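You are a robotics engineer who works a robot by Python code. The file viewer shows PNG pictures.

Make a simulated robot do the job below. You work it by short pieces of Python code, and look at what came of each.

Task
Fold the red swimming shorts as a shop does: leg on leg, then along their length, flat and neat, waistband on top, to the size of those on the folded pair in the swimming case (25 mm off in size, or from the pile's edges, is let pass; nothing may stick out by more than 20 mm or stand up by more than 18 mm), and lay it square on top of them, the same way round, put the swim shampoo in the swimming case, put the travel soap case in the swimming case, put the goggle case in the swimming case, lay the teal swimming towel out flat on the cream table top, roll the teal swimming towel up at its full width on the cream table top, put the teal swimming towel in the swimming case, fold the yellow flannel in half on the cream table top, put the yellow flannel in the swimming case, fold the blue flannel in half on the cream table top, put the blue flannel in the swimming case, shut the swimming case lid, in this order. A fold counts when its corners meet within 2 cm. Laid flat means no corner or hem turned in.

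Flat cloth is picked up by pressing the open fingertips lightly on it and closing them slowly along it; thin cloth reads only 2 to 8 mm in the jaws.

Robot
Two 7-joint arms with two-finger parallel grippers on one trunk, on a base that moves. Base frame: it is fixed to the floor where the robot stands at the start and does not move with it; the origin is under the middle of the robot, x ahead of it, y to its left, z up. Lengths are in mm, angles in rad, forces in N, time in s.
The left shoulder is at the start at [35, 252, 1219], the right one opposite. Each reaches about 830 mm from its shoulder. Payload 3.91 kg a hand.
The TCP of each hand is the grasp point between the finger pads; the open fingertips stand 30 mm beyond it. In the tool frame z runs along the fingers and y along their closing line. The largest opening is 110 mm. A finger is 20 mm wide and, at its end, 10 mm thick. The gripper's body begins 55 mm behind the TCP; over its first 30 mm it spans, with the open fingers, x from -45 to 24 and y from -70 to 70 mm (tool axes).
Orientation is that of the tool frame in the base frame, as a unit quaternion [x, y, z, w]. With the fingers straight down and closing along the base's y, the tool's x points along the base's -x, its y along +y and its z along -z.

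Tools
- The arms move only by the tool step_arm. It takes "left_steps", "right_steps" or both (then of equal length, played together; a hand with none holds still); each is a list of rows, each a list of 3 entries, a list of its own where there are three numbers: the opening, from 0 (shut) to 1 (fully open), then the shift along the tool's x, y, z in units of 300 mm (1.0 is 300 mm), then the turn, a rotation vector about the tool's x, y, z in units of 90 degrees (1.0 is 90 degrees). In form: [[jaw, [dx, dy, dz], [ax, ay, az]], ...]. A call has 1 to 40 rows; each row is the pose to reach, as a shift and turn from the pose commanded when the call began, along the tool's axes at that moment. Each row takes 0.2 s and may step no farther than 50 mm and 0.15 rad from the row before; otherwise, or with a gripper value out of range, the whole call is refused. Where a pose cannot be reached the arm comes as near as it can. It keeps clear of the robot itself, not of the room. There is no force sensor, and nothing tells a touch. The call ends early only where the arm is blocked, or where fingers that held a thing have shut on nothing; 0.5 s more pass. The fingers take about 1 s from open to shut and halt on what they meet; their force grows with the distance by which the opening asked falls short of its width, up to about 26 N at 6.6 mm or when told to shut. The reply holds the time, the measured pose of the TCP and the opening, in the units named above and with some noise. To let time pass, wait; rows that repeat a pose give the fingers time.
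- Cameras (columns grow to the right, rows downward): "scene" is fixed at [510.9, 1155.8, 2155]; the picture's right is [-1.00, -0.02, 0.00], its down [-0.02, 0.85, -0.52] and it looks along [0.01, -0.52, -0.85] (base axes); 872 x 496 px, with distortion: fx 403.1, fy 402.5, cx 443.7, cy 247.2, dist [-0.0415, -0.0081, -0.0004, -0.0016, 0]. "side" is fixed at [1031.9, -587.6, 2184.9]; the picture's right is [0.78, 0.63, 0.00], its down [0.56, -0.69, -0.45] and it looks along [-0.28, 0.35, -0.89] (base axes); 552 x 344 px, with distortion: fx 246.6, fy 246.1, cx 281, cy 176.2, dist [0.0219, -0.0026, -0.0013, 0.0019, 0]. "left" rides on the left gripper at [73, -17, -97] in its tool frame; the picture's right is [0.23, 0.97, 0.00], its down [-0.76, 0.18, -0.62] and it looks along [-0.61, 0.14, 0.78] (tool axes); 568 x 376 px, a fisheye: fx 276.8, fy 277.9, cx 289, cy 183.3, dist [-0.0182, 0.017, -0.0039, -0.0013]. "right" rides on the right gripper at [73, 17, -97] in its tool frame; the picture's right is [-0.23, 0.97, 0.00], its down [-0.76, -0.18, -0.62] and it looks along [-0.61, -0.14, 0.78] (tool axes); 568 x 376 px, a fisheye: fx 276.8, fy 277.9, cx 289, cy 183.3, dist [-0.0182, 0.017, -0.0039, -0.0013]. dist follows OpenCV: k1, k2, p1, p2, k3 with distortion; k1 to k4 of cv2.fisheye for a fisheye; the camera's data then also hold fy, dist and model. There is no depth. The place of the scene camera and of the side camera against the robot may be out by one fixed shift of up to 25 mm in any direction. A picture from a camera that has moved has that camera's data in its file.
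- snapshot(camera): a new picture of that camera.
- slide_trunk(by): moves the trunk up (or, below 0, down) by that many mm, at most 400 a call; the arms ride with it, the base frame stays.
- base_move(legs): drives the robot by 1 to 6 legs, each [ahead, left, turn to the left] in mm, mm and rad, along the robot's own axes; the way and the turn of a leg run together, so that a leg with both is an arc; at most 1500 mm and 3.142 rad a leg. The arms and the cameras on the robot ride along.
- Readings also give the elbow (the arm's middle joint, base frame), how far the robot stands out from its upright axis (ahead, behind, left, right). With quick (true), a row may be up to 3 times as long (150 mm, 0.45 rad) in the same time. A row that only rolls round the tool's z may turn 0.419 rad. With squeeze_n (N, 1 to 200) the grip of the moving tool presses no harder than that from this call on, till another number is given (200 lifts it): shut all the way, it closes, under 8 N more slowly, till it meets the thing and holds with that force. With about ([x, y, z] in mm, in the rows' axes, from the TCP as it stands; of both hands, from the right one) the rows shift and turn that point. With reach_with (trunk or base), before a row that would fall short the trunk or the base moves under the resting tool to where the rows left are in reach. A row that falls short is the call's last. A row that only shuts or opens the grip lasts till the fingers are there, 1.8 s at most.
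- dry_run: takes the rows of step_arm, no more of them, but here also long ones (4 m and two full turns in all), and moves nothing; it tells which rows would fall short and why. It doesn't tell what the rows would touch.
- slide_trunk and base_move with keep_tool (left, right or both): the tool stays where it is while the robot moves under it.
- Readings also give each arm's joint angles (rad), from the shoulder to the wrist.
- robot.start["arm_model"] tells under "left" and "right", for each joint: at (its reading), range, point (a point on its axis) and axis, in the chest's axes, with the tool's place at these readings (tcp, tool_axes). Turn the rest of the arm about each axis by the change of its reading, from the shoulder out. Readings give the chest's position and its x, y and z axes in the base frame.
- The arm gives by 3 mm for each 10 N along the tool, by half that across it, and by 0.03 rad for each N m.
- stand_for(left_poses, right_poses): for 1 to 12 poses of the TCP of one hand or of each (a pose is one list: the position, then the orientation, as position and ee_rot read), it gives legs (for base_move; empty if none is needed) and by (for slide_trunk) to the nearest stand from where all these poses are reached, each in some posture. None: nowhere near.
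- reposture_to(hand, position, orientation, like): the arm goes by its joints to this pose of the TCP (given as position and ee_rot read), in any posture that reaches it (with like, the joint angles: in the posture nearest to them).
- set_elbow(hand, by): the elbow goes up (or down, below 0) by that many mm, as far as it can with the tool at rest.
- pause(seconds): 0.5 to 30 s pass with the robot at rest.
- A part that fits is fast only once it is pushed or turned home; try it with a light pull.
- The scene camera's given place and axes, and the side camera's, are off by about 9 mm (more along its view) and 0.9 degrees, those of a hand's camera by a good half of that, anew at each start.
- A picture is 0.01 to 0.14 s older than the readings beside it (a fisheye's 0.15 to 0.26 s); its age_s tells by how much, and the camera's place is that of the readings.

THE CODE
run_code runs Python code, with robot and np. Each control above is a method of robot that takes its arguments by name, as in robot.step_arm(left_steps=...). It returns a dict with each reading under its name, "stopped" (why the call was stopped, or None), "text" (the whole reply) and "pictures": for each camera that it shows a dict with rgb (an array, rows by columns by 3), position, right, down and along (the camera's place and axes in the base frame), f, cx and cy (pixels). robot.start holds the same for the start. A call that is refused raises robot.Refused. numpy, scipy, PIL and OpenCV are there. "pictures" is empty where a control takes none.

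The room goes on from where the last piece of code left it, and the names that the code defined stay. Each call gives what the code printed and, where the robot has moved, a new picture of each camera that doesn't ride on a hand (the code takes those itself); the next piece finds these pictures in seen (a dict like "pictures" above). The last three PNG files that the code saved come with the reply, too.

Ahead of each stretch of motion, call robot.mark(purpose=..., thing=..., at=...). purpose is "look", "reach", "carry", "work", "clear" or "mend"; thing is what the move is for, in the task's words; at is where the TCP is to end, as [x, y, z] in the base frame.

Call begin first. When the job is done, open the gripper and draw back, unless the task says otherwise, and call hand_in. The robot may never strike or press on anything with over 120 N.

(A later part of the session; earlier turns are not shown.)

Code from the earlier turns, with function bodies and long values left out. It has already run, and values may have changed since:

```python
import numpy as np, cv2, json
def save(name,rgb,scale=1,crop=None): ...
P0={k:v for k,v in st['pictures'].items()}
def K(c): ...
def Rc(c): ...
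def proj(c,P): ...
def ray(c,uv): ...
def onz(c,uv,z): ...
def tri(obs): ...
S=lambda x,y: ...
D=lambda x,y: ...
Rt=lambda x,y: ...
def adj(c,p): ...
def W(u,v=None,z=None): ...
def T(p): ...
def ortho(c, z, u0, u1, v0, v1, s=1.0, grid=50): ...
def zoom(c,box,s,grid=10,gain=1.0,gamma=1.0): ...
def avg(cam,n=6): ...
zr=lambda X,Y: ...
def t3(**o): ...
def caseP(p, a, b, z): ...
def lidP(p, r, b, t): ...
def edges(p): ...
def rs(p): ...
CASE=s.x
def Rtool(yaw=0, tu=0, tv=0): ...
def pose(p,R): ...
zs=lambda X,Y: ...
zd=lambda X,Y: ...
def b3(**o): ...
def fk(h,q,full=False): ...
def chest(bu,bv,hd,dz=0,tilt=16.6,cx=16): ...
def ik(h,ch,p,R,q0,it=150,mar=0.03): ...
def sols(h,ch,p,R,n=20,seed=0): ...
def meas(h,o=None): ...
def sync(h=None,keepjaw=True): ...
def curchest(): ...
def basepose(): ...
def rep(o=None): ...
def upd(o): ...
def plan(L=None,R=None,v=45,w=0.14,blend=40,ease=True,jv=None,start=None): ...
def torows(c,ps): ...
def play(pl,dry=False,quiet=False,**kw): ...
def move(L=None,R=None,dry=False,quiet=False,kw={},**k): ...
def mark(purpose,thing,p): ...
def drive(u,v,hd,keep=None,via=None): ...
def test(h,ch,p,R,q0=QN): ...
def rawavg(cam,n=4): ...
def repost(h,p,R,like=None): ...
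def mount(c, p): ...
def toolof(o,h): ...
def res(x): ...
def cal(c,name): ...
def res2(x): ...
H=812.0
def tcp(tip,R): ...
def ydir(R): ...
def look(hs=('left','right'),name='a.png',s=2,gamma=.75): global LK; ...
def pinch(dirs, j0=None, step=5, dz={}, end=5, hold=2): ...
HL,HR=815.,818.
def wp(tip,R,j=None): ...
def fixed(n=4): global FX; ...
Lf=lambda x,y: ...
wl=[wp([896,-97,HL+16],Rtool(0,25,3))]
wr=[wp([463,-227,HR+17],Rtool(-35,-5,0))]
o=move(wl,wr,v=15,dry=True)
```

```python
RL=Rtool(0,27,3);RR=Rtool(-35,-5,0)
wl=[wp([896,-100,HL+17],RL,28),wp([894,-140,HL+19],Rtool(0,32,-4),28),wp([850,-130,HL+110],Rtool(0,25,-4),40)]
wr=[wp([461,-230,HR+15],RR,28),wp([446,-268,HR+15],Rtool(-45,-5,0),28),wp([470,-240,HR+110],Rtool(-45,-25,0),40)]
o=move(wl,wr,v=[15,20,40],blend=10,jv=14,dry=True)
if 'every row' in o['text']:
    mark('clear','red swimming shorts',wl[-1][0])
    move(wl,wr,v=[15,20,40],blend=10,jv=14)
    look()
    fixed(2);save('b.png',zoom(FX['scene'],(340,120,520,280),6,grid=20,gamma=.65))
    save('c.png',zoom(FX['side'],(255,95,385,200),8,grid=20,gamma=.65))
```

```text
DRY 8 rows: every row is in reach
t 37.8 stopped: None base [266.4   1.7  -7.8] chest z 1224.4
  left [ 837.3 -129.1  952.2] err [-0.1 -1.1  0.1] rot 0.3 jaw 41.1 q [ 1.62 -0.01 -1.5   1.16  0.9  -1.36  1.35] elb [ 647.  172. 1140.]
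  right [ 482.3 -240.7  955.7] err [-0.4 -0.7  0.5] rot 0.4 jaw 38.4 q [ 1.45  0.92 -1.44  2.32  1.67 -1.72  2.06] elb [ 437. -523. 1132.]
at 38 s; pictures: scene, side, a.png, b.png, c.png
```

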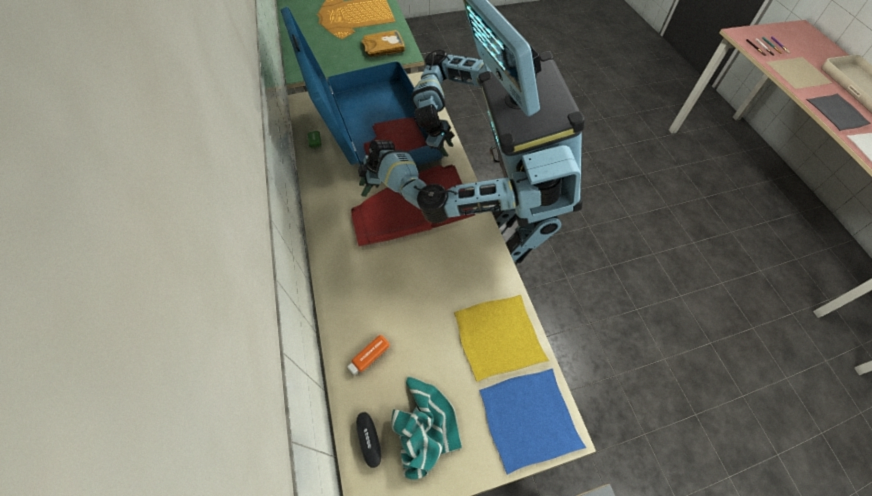

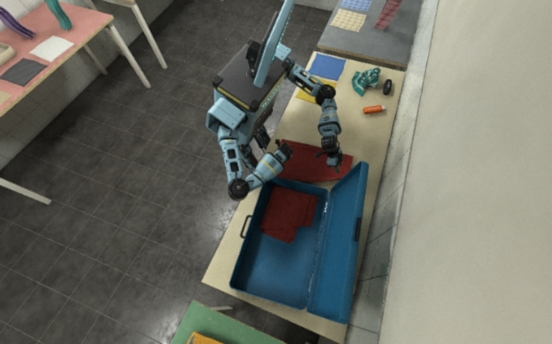

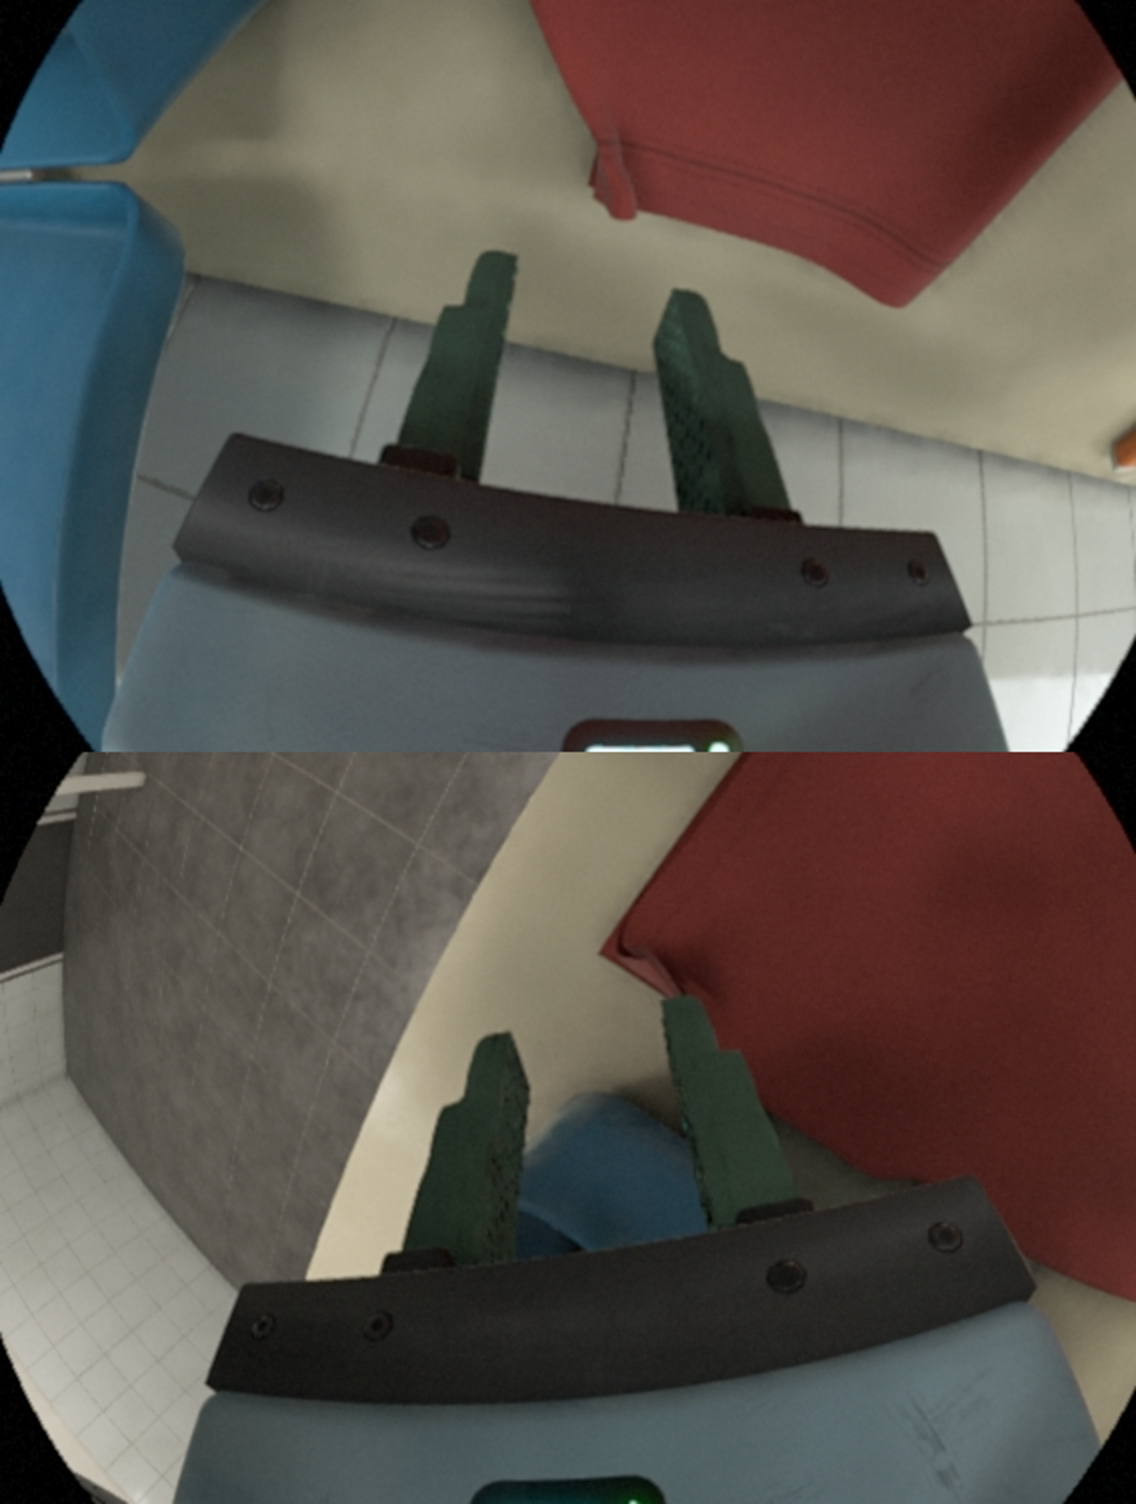

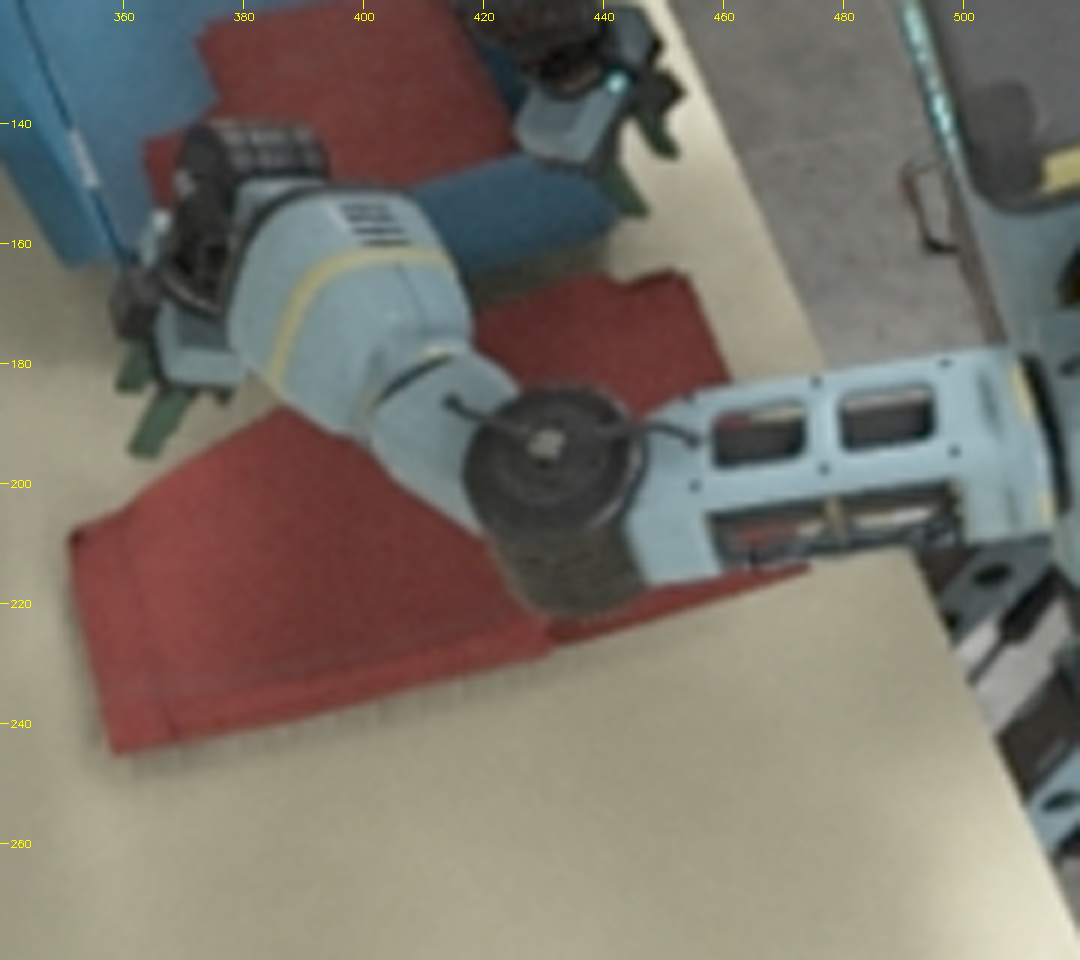

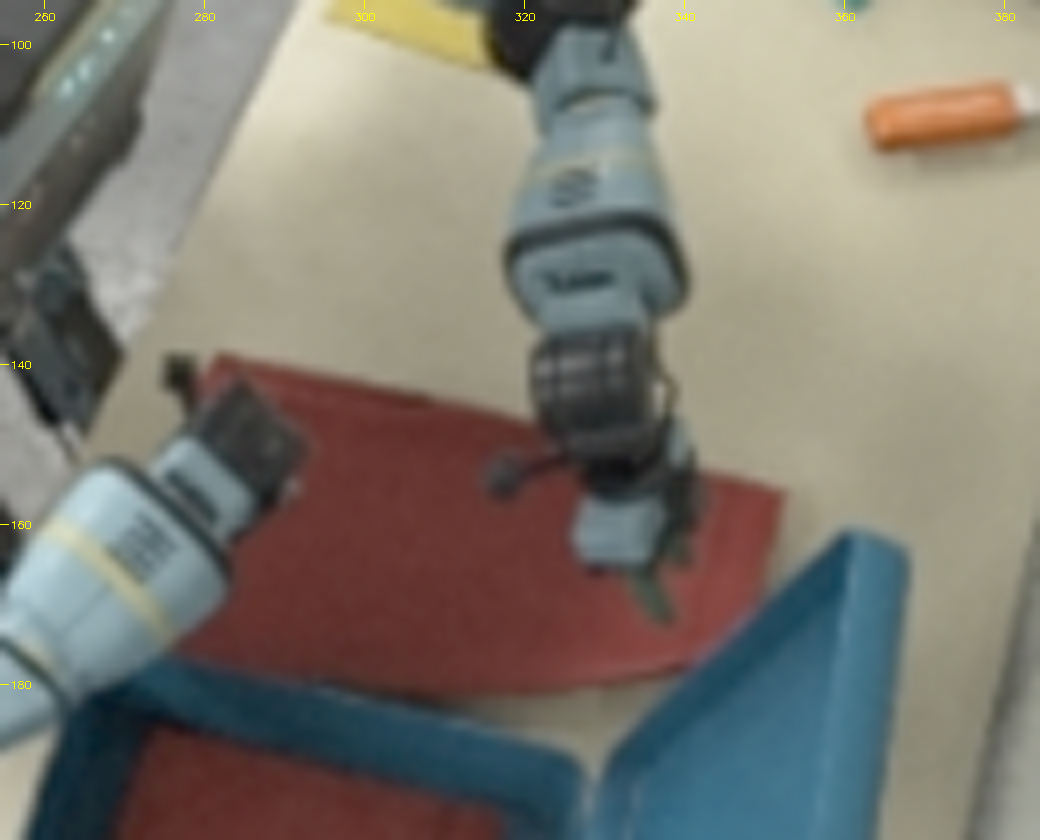

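```python
fixed(6)
A0={k:cal(rawavg0,k) for k,rawavg0 in P0.items()}
def wire(c,box,s,segs,gamma=.7,col=(255,255,0)):
    im=zoom(c,box,s,grid=0,gamma=gamma)
    for a,b in segs:
        uv=(proj(c,W(np.linspace(a,b,12)))-box[:2]+.5)*s
        cv2.polylines(im,[uv.astype(np.int32)],False,col,1,cv2.LINE_AA)
    return im
Hs=H;H=808.7;E0=list(edges(CASE).values());H=Hs
save('a.png',np.hstack([wire(A0['side'],(220,150,380,330),5,E0),wire(FX['side'],(220,150,380,330),5,E0)]))
save('b.png',np.hstack([wire(A0['scene'],(270,0,460,190),4,E0),wire(FX['scene'],(270,0,460,190),4,E0)]))
save('c.png',np.vstack([zoom(LK['left'],(240,30,480,170),5,0,gamma=.6),zoom(LK['right'],(240,30,480,170),5,0,gamma=.6)]))
```

```text
at 38 s; pictures: a.png, b.png, c.png
```

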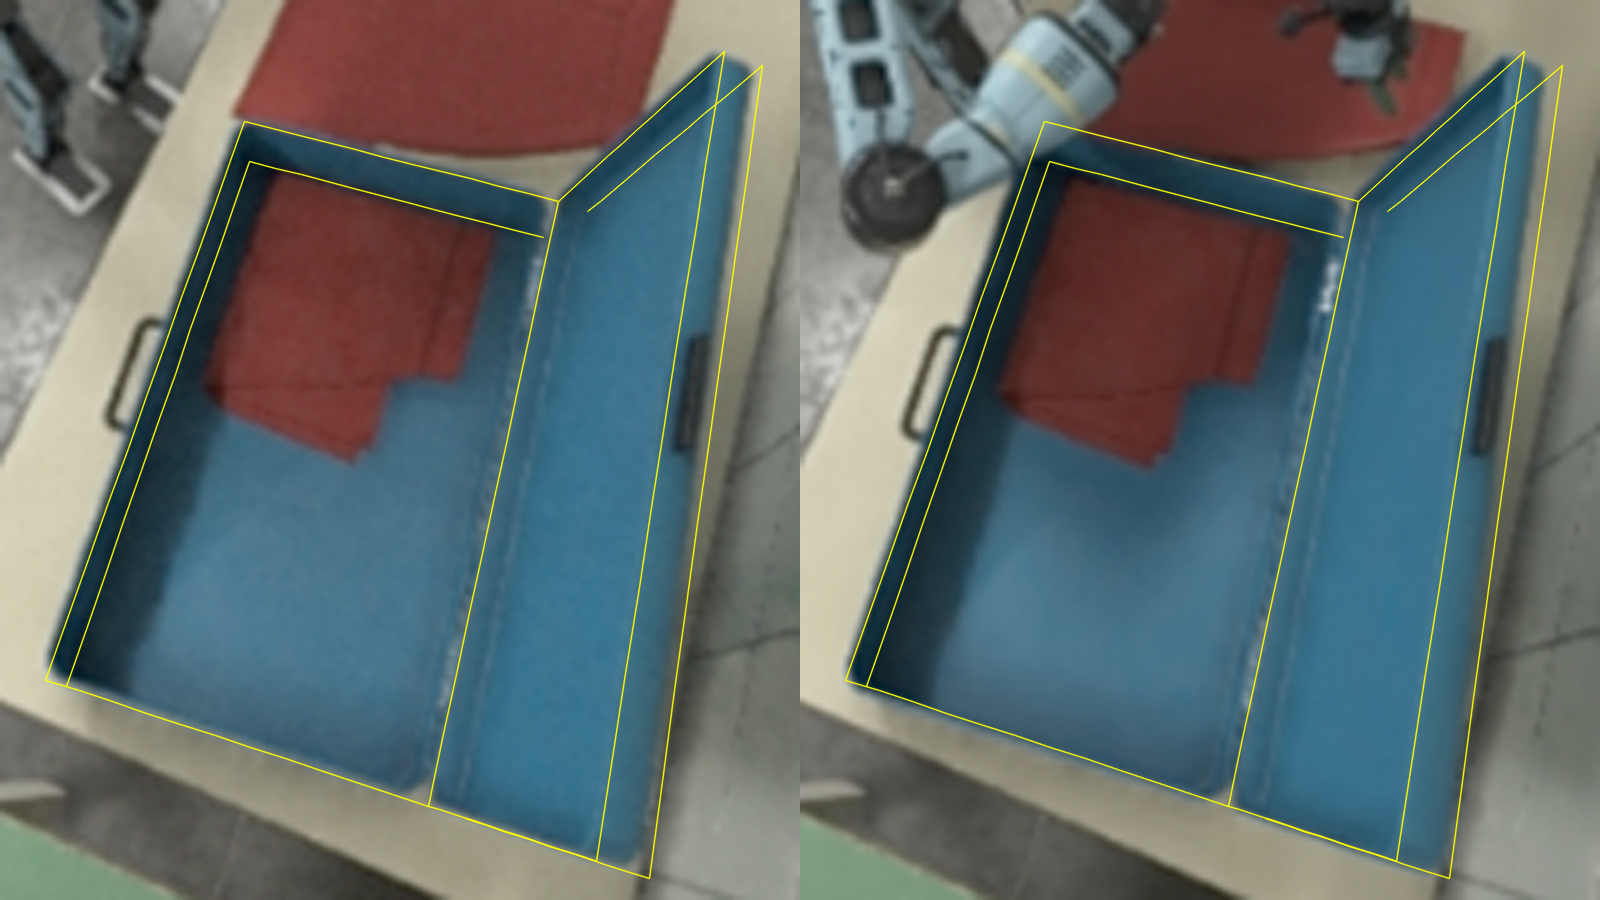

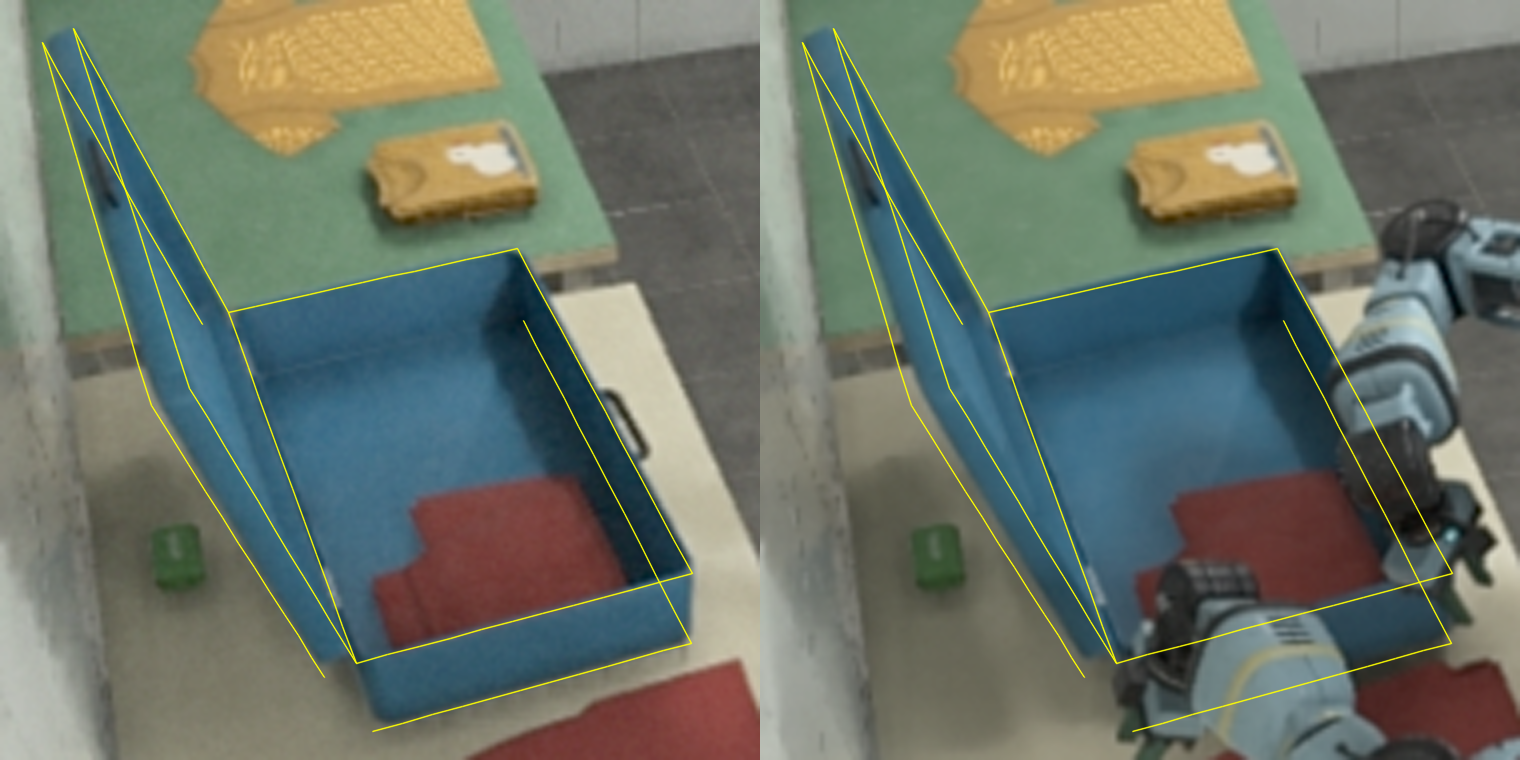

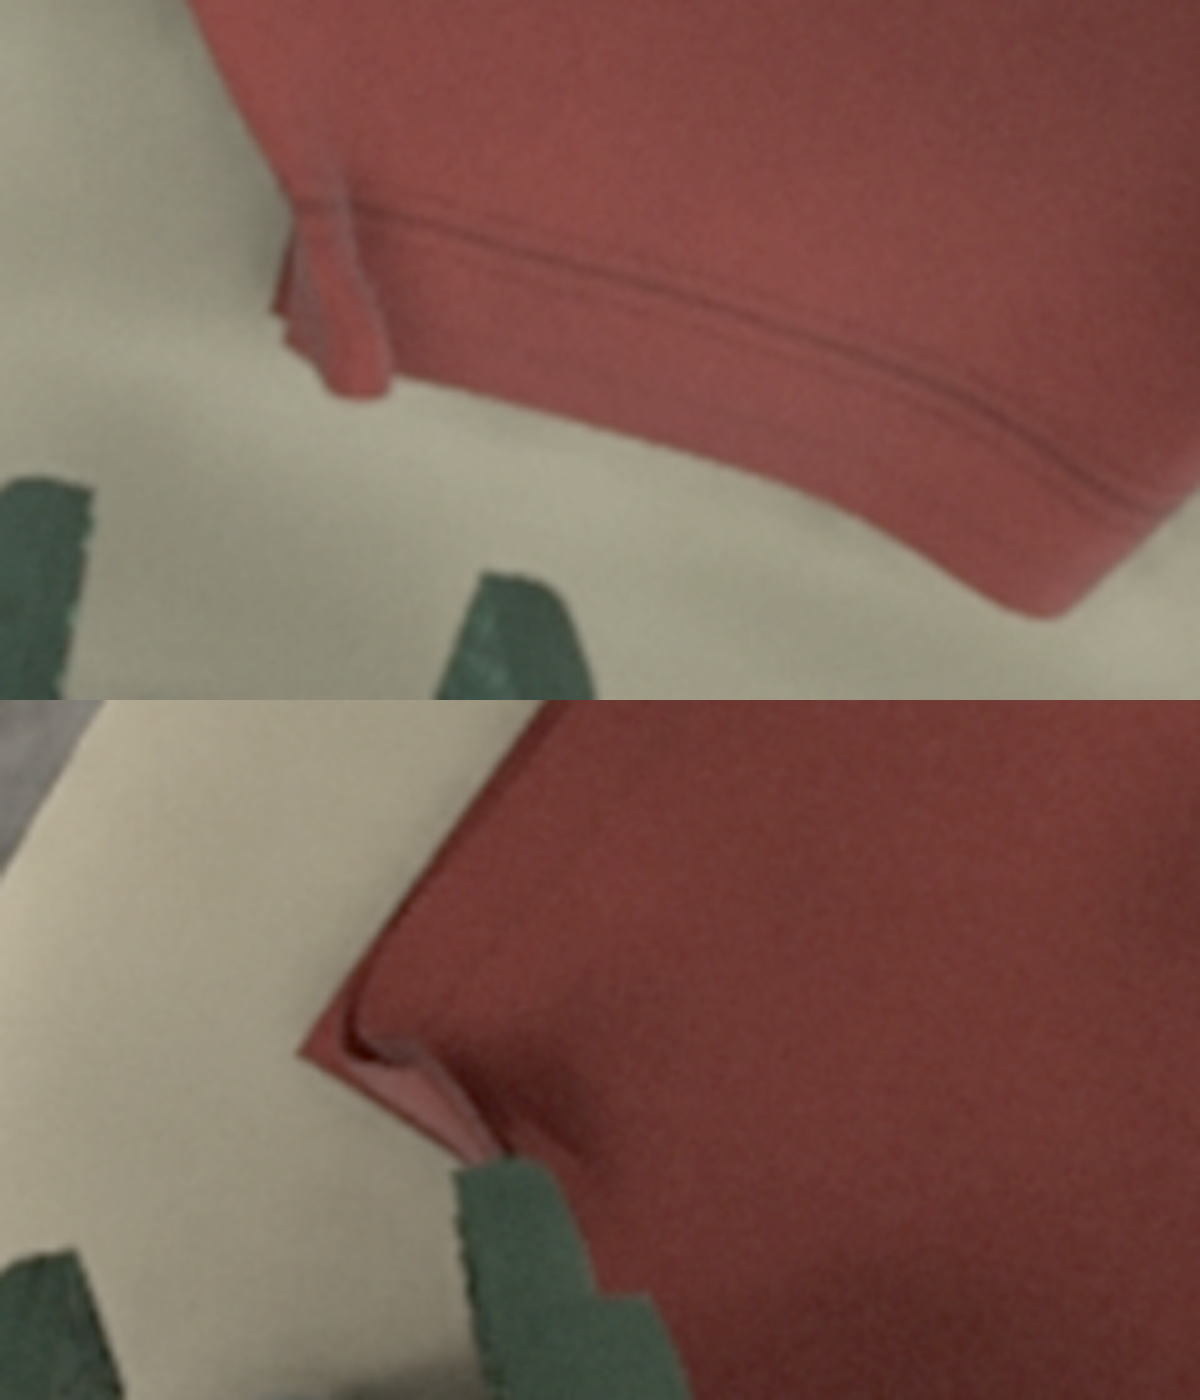

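```python
RL=Rtool(-90);RR=Rtool(90)
wl=[wp([642,12,HL+75],RL,52)]
wr=[wp([642,-185,HR+75],RR,52)]
o=move(wl,wr,w=.148,dry=True)
if 'every row' in o['text']:
    mark('reach','red swimming shorts',wl[-1][0])
    move(wl,wr,w=.148)
    look()
    fixed(2);save('b.png',np.hstack([ortho(FX['scene'],H+8,400,950,-300,120,1.8),ortho(FX['side'],H+8,400,950,-300,120,1.8)]))
    save('c.png',np.hstack([ortho(LK['left'],H+8,400,950,-300,120,1.8),ortho(LK['right'],H+8,400,950,-300,120,1.8)]))
```

```text
DRY 18 rows: every row is in reach
t 41.8 stopped: None base [266.4   1.6  -7.8] chest z 1224.9
  left [642.4  11.9 920.4] err [ 0.4 -0.1  0.4] rot 0.3 jaw 50.1 q [ 1.65  0.43 -1.68  1.96  1.32 -1.47  0.12] elb [ 651.  317. 1150.]
  right [ 642.2 -186.3  923.8] err [ 0.2 -1.3  0.8] rot 0.3 jaw 50.4 q [ 1.56  0.65 -1.55  2.    1.29 -1.52 -0.36] elb [ 508. -463. 1137.]
at 42 s; pictures: scene, side, a.png, b.png, c.png
```

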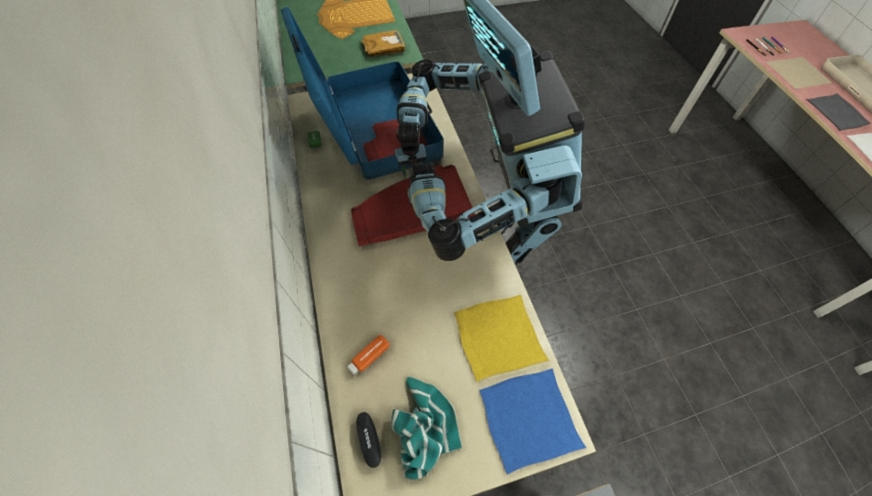

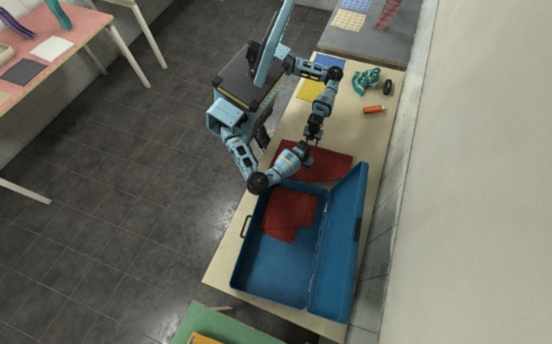

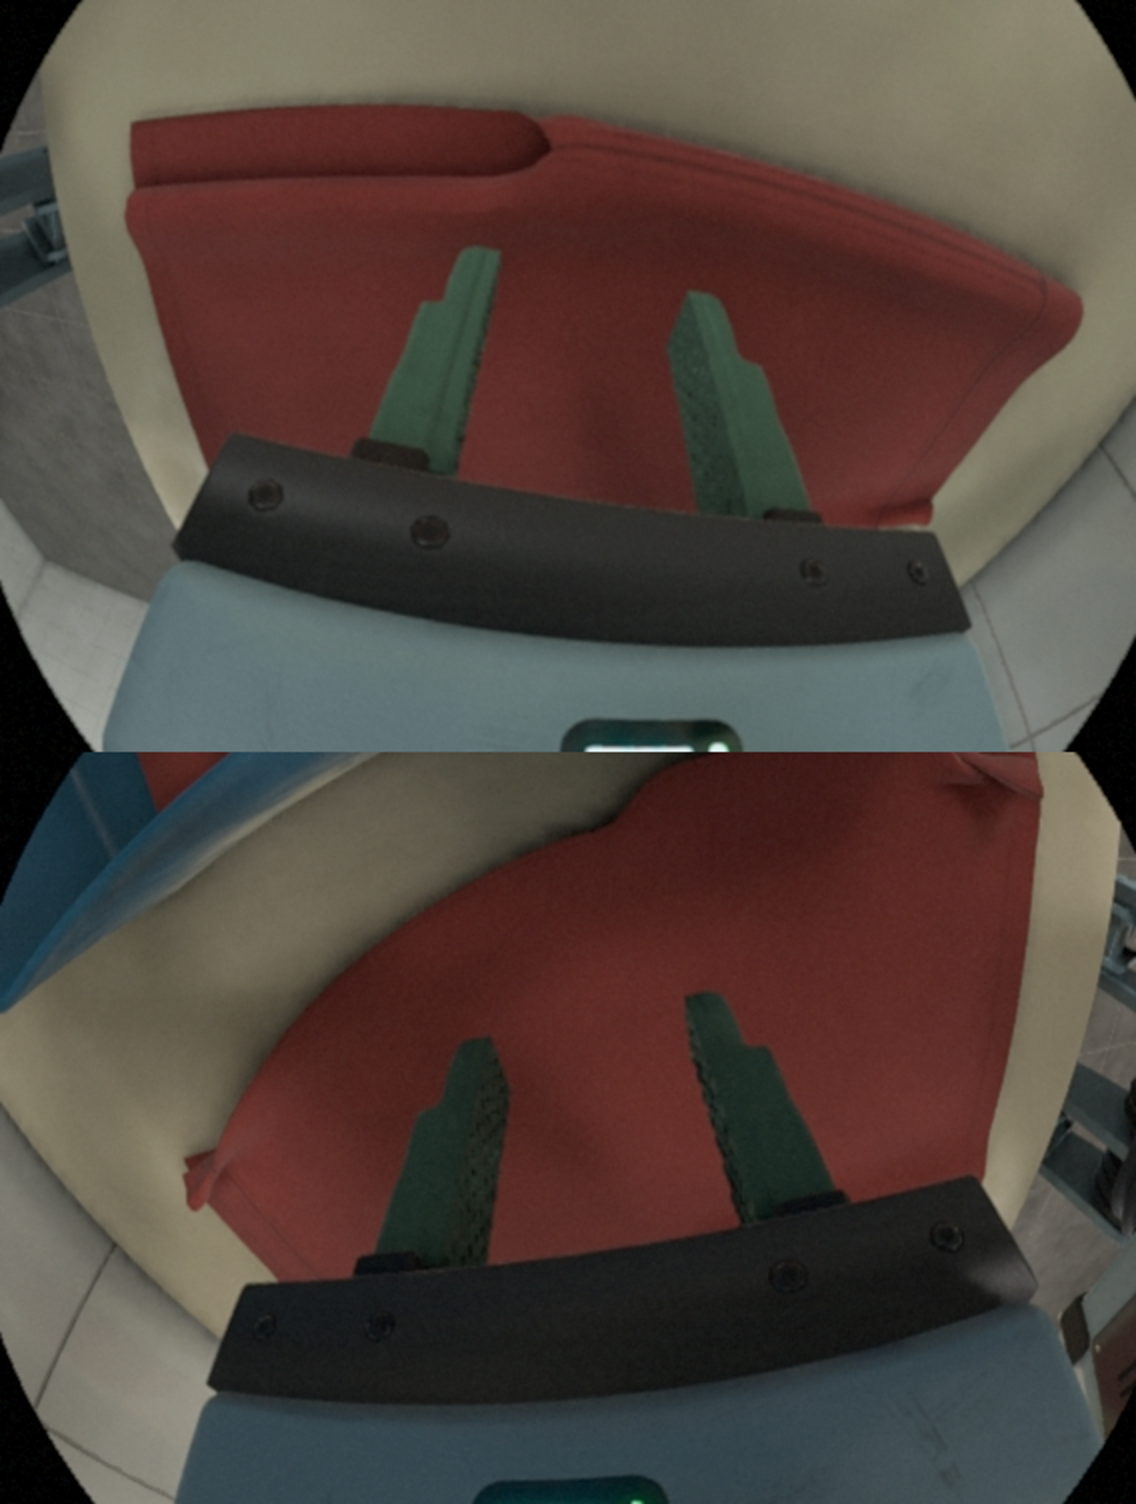

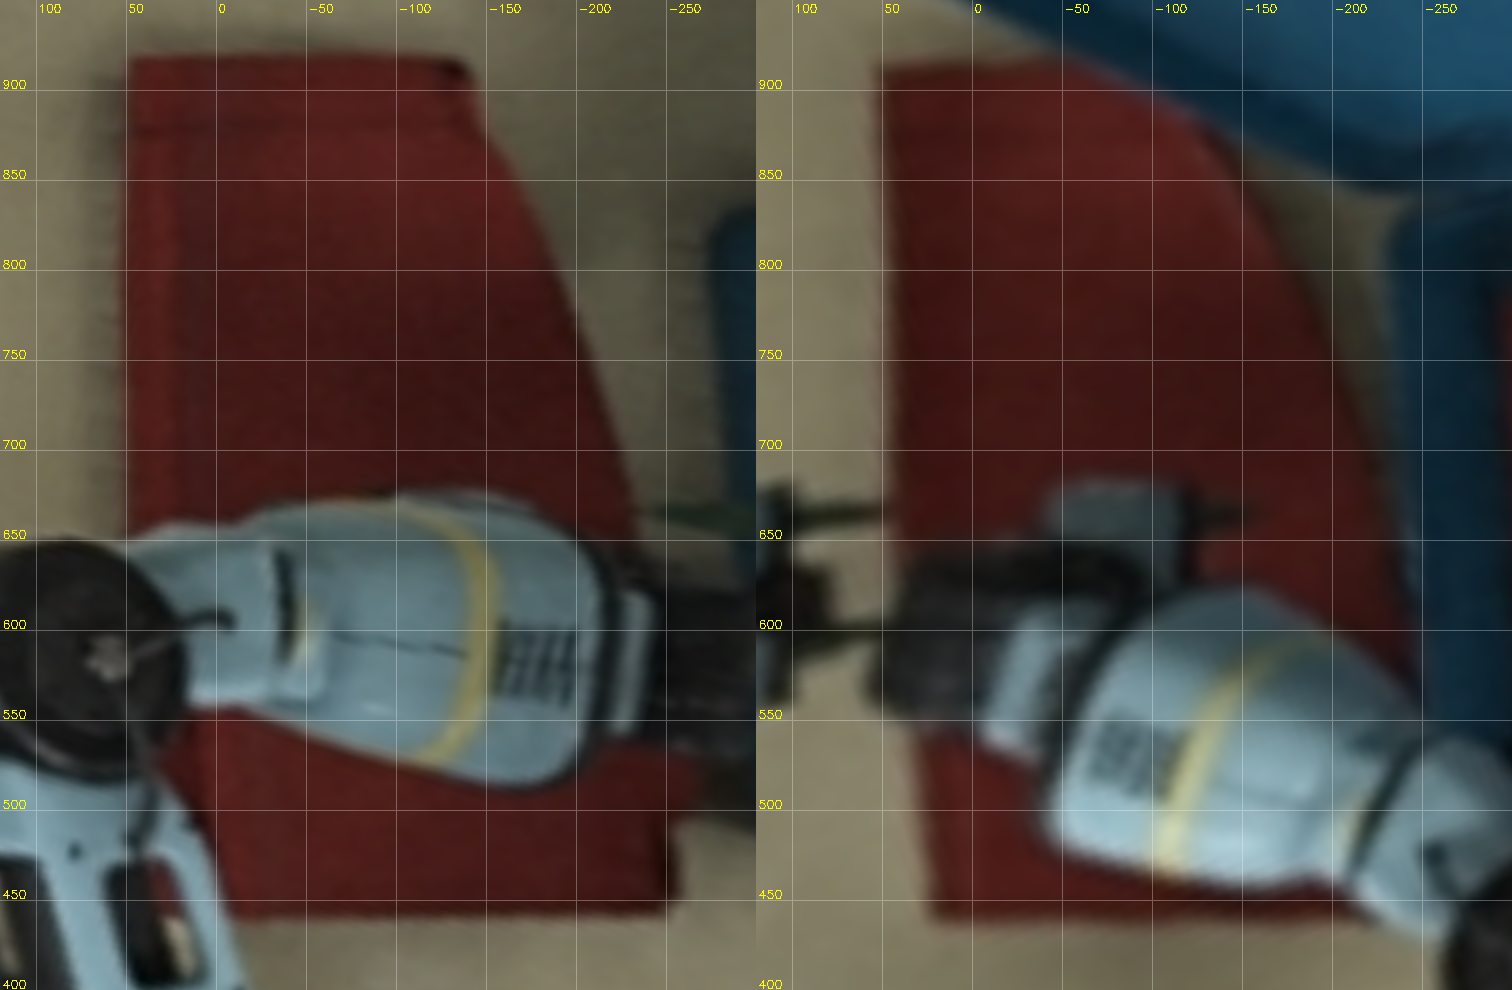

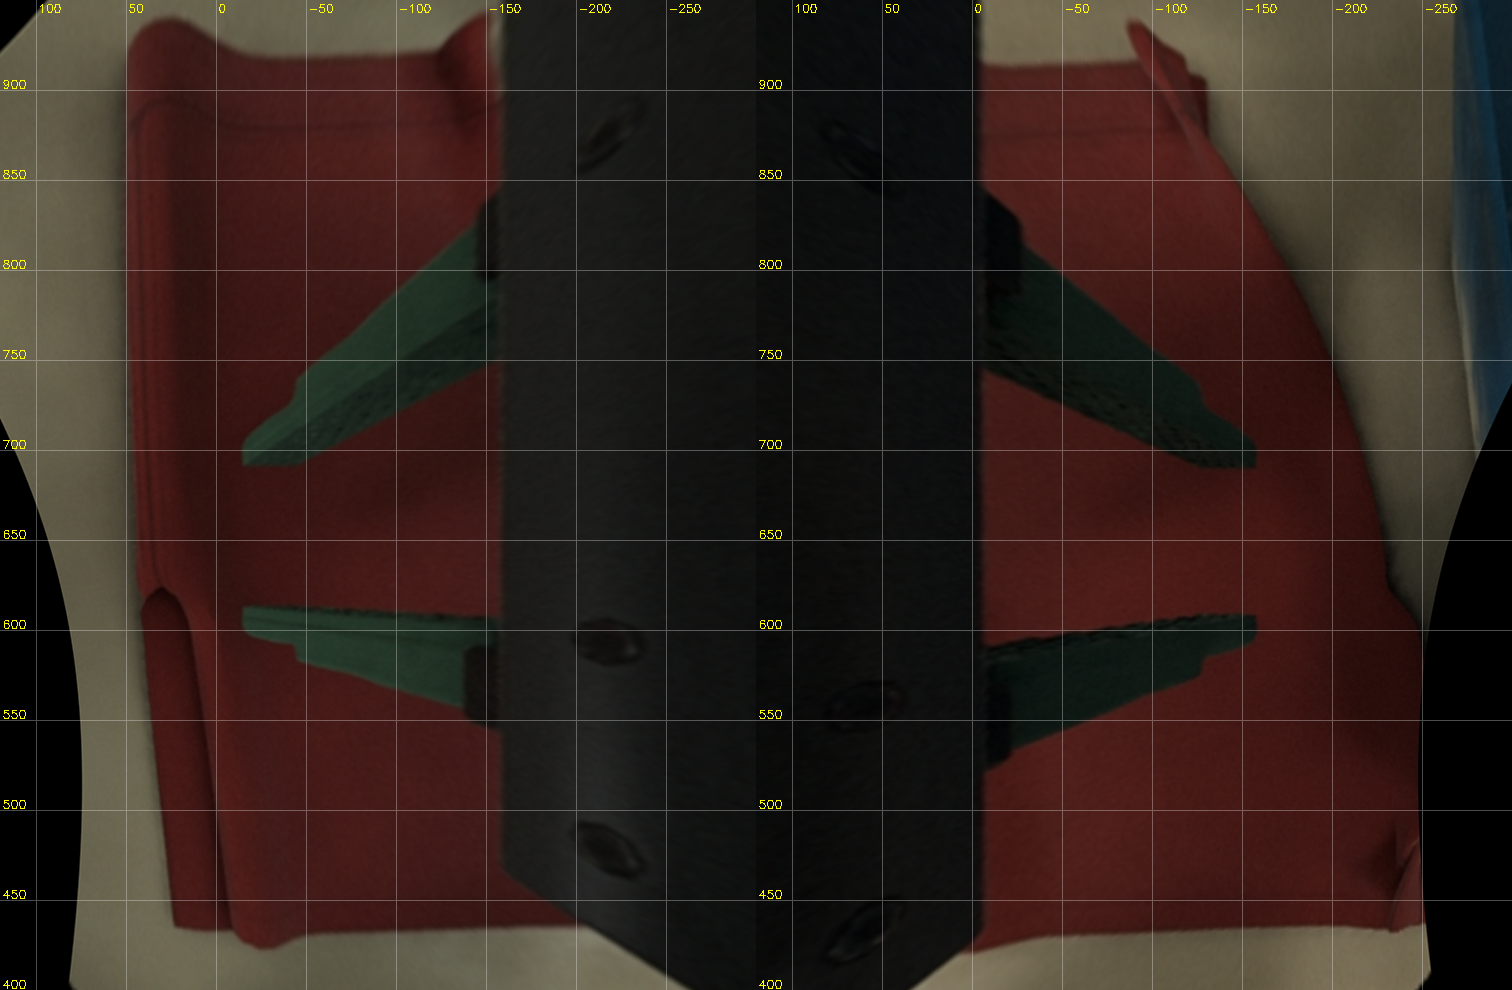

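```python
wl=[wp([642,-5,835],RL,52),wp([642,-5,815],RL)]
wr=[wp([642,-186,838],RR,52),wp([642,-186,818],RR)]
o=move(wl,wr,v=[30,8],blend=8,dry=True)
if 'every row' in o['text']:
    mark('reach','red swimming shorts',wl[-1][0])
    move(wl,wr,v=[30,8],blend=8)
    look()
```

```text
DRY 6 rows: every row is in reach
t 43.3 stopped: None base [266.4   1.7  -7.8] chest z 1225.2
  left [642.1  -5.8 852.2] err [ 0.1 -0.8  7.2] rot 0.4 jaw 50.0 q [ 1.55  0.35 -1.76  1.81  1.21 -1.37  0.09] elb [ 645.  293. 1115.]
  right [ 641.8 -187.1  851. ] err [-0.2 -1.1  3. ] rot 0.2 jaw 50.3 q [ 1.46  0.62 -1.64  1.89  1.16 -1.4  -0.39] elb [ 502. -455. 1106.]
at 43 s; pictures: scene, side, a.png
```

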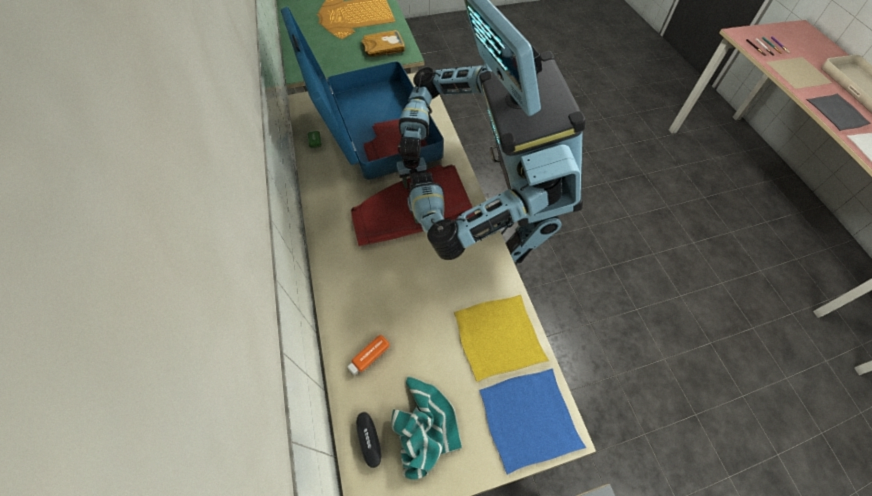

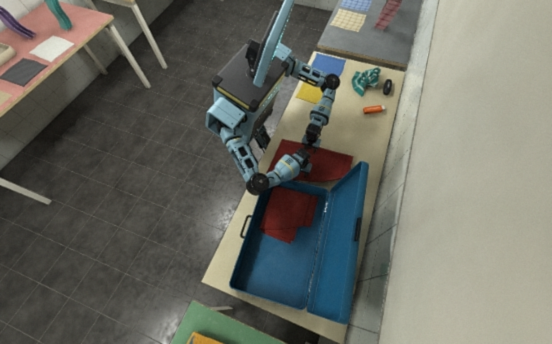

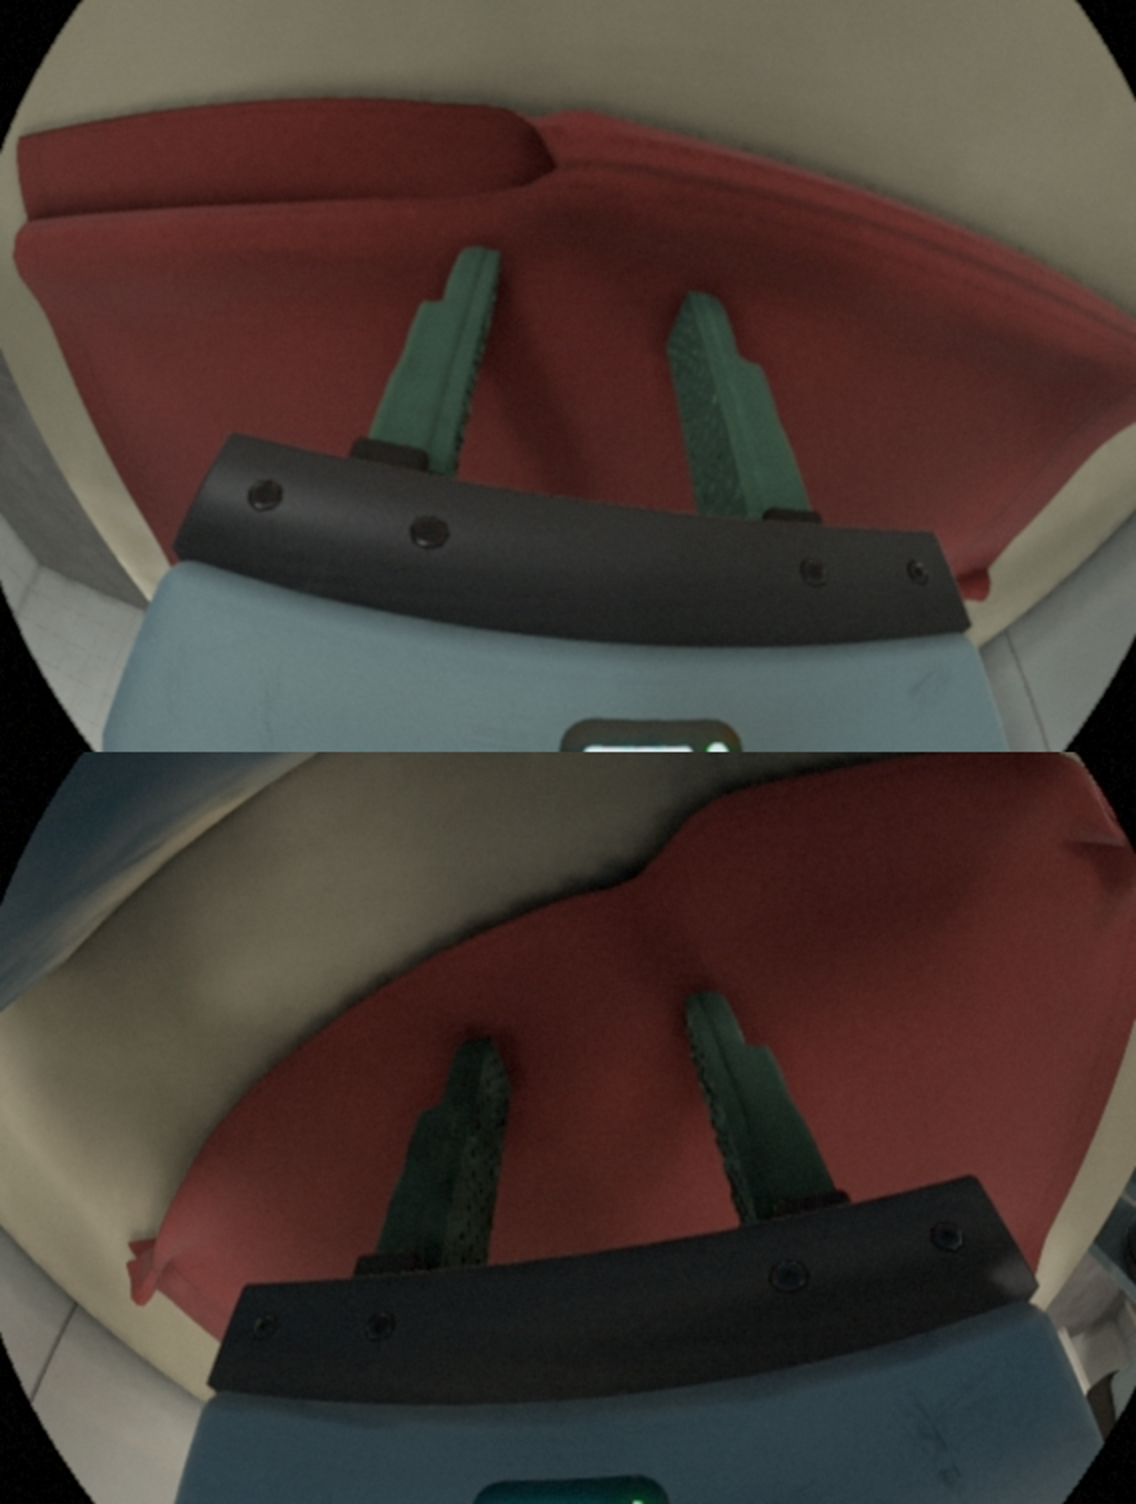

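```python
pinch({'left':0,'right':0},dz={'left':4.2},step=5.5,end=8)
look()
```

```text
t 51.3 stopped: None base [266.4   1.7  -7.8] chest z 1224.5
  left [642.8  -6.1 853.3] err [ 0.8 -1.1  4.1] rot 0.5 jaw 8.1 q [ 1.55  0.35 -1.76  1.83  1.2  -1.37  0.1 ] elb [ 645.  295. 1114.]
  right [ 641.9 -186.4  851.5] err [-0.1 -0.4  3.5] rot 0.5 jaw 7.0 q [ 1.46  0.63 -1.63  1.9   1.16 -1.4  -0.39] elb [ 502. -455. 1105.]
at 51 s; pictures: scene, side, a.png
```

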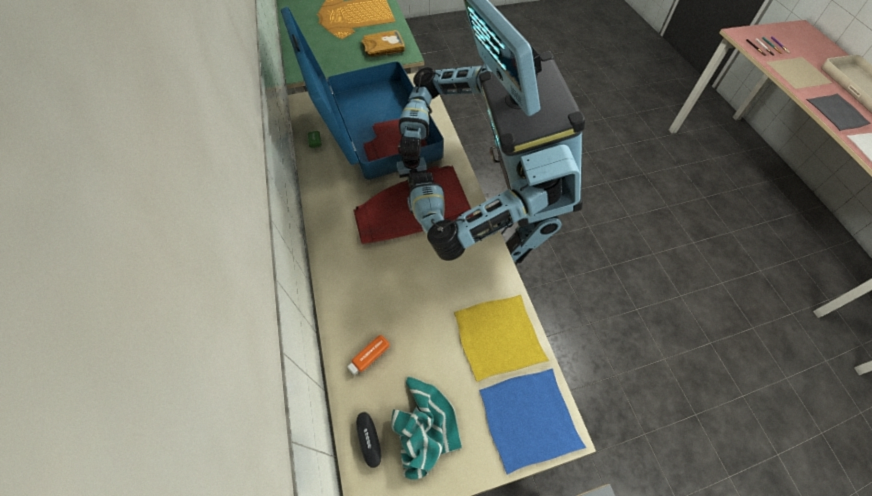

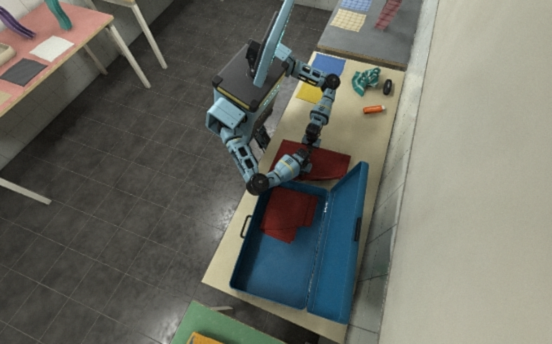

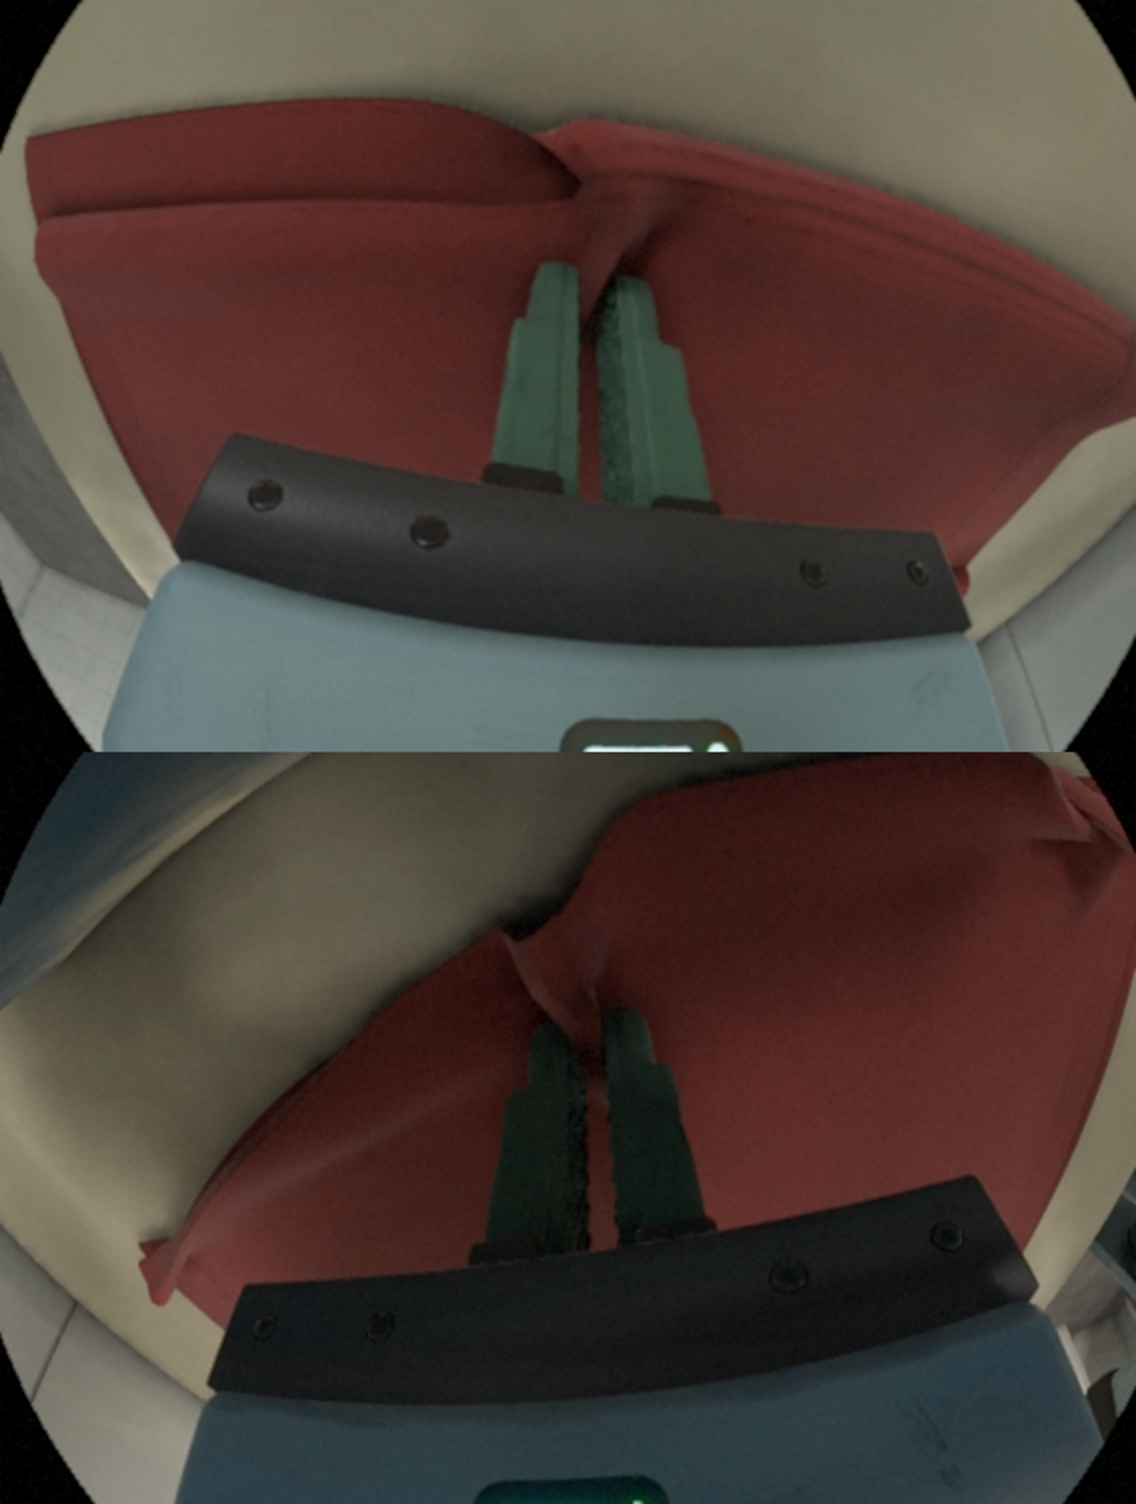

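```python
wl=[wp([650,-4,950],Rtool(-90,5))]
wr=[wp([650,-187,949],Rtool(90,5))]
o=move(wl,wr,v=25,dry=True)
if 'every row' in o['text']:
    mark('work','red swimming shorts',wl[-1][0])
    move(wl,wr,v=25)
    look()
    fixed(2);save('b.png',zoom(FX['scene'],(340,120,520,280),6,grid=20,gamma=.65))
    save('c.png',zoom(FX['side'],(255,95,385,200),8,grid=20,gamma=.65))
```

```text
DRY 7 rows: every row is in reach
t 53.1 stopped: None base [266.4   1.7  -7.8] chest z 1224.1
  left [647.6  -4.8 979.5] err [ 0.2 -0.8 -0.4] rot 0.1 jaw 4.7 q [ 1.75  0.38 -1.61  2.    1.36 -1.55  0.19] elb [ 659.  302. 1183.]
  right [ 647.8 -188.5  979.9] err [ 0.4 -1.5  1. ] rot 0.2 jaw 4.7 q [ 1.66  0.68 -1.5   2.08  1.33 -1.57 -0.32] elb [ 508. -472. 1166.]
at 53 s; pictures: scene, side, a.png, b.png, c.png
```

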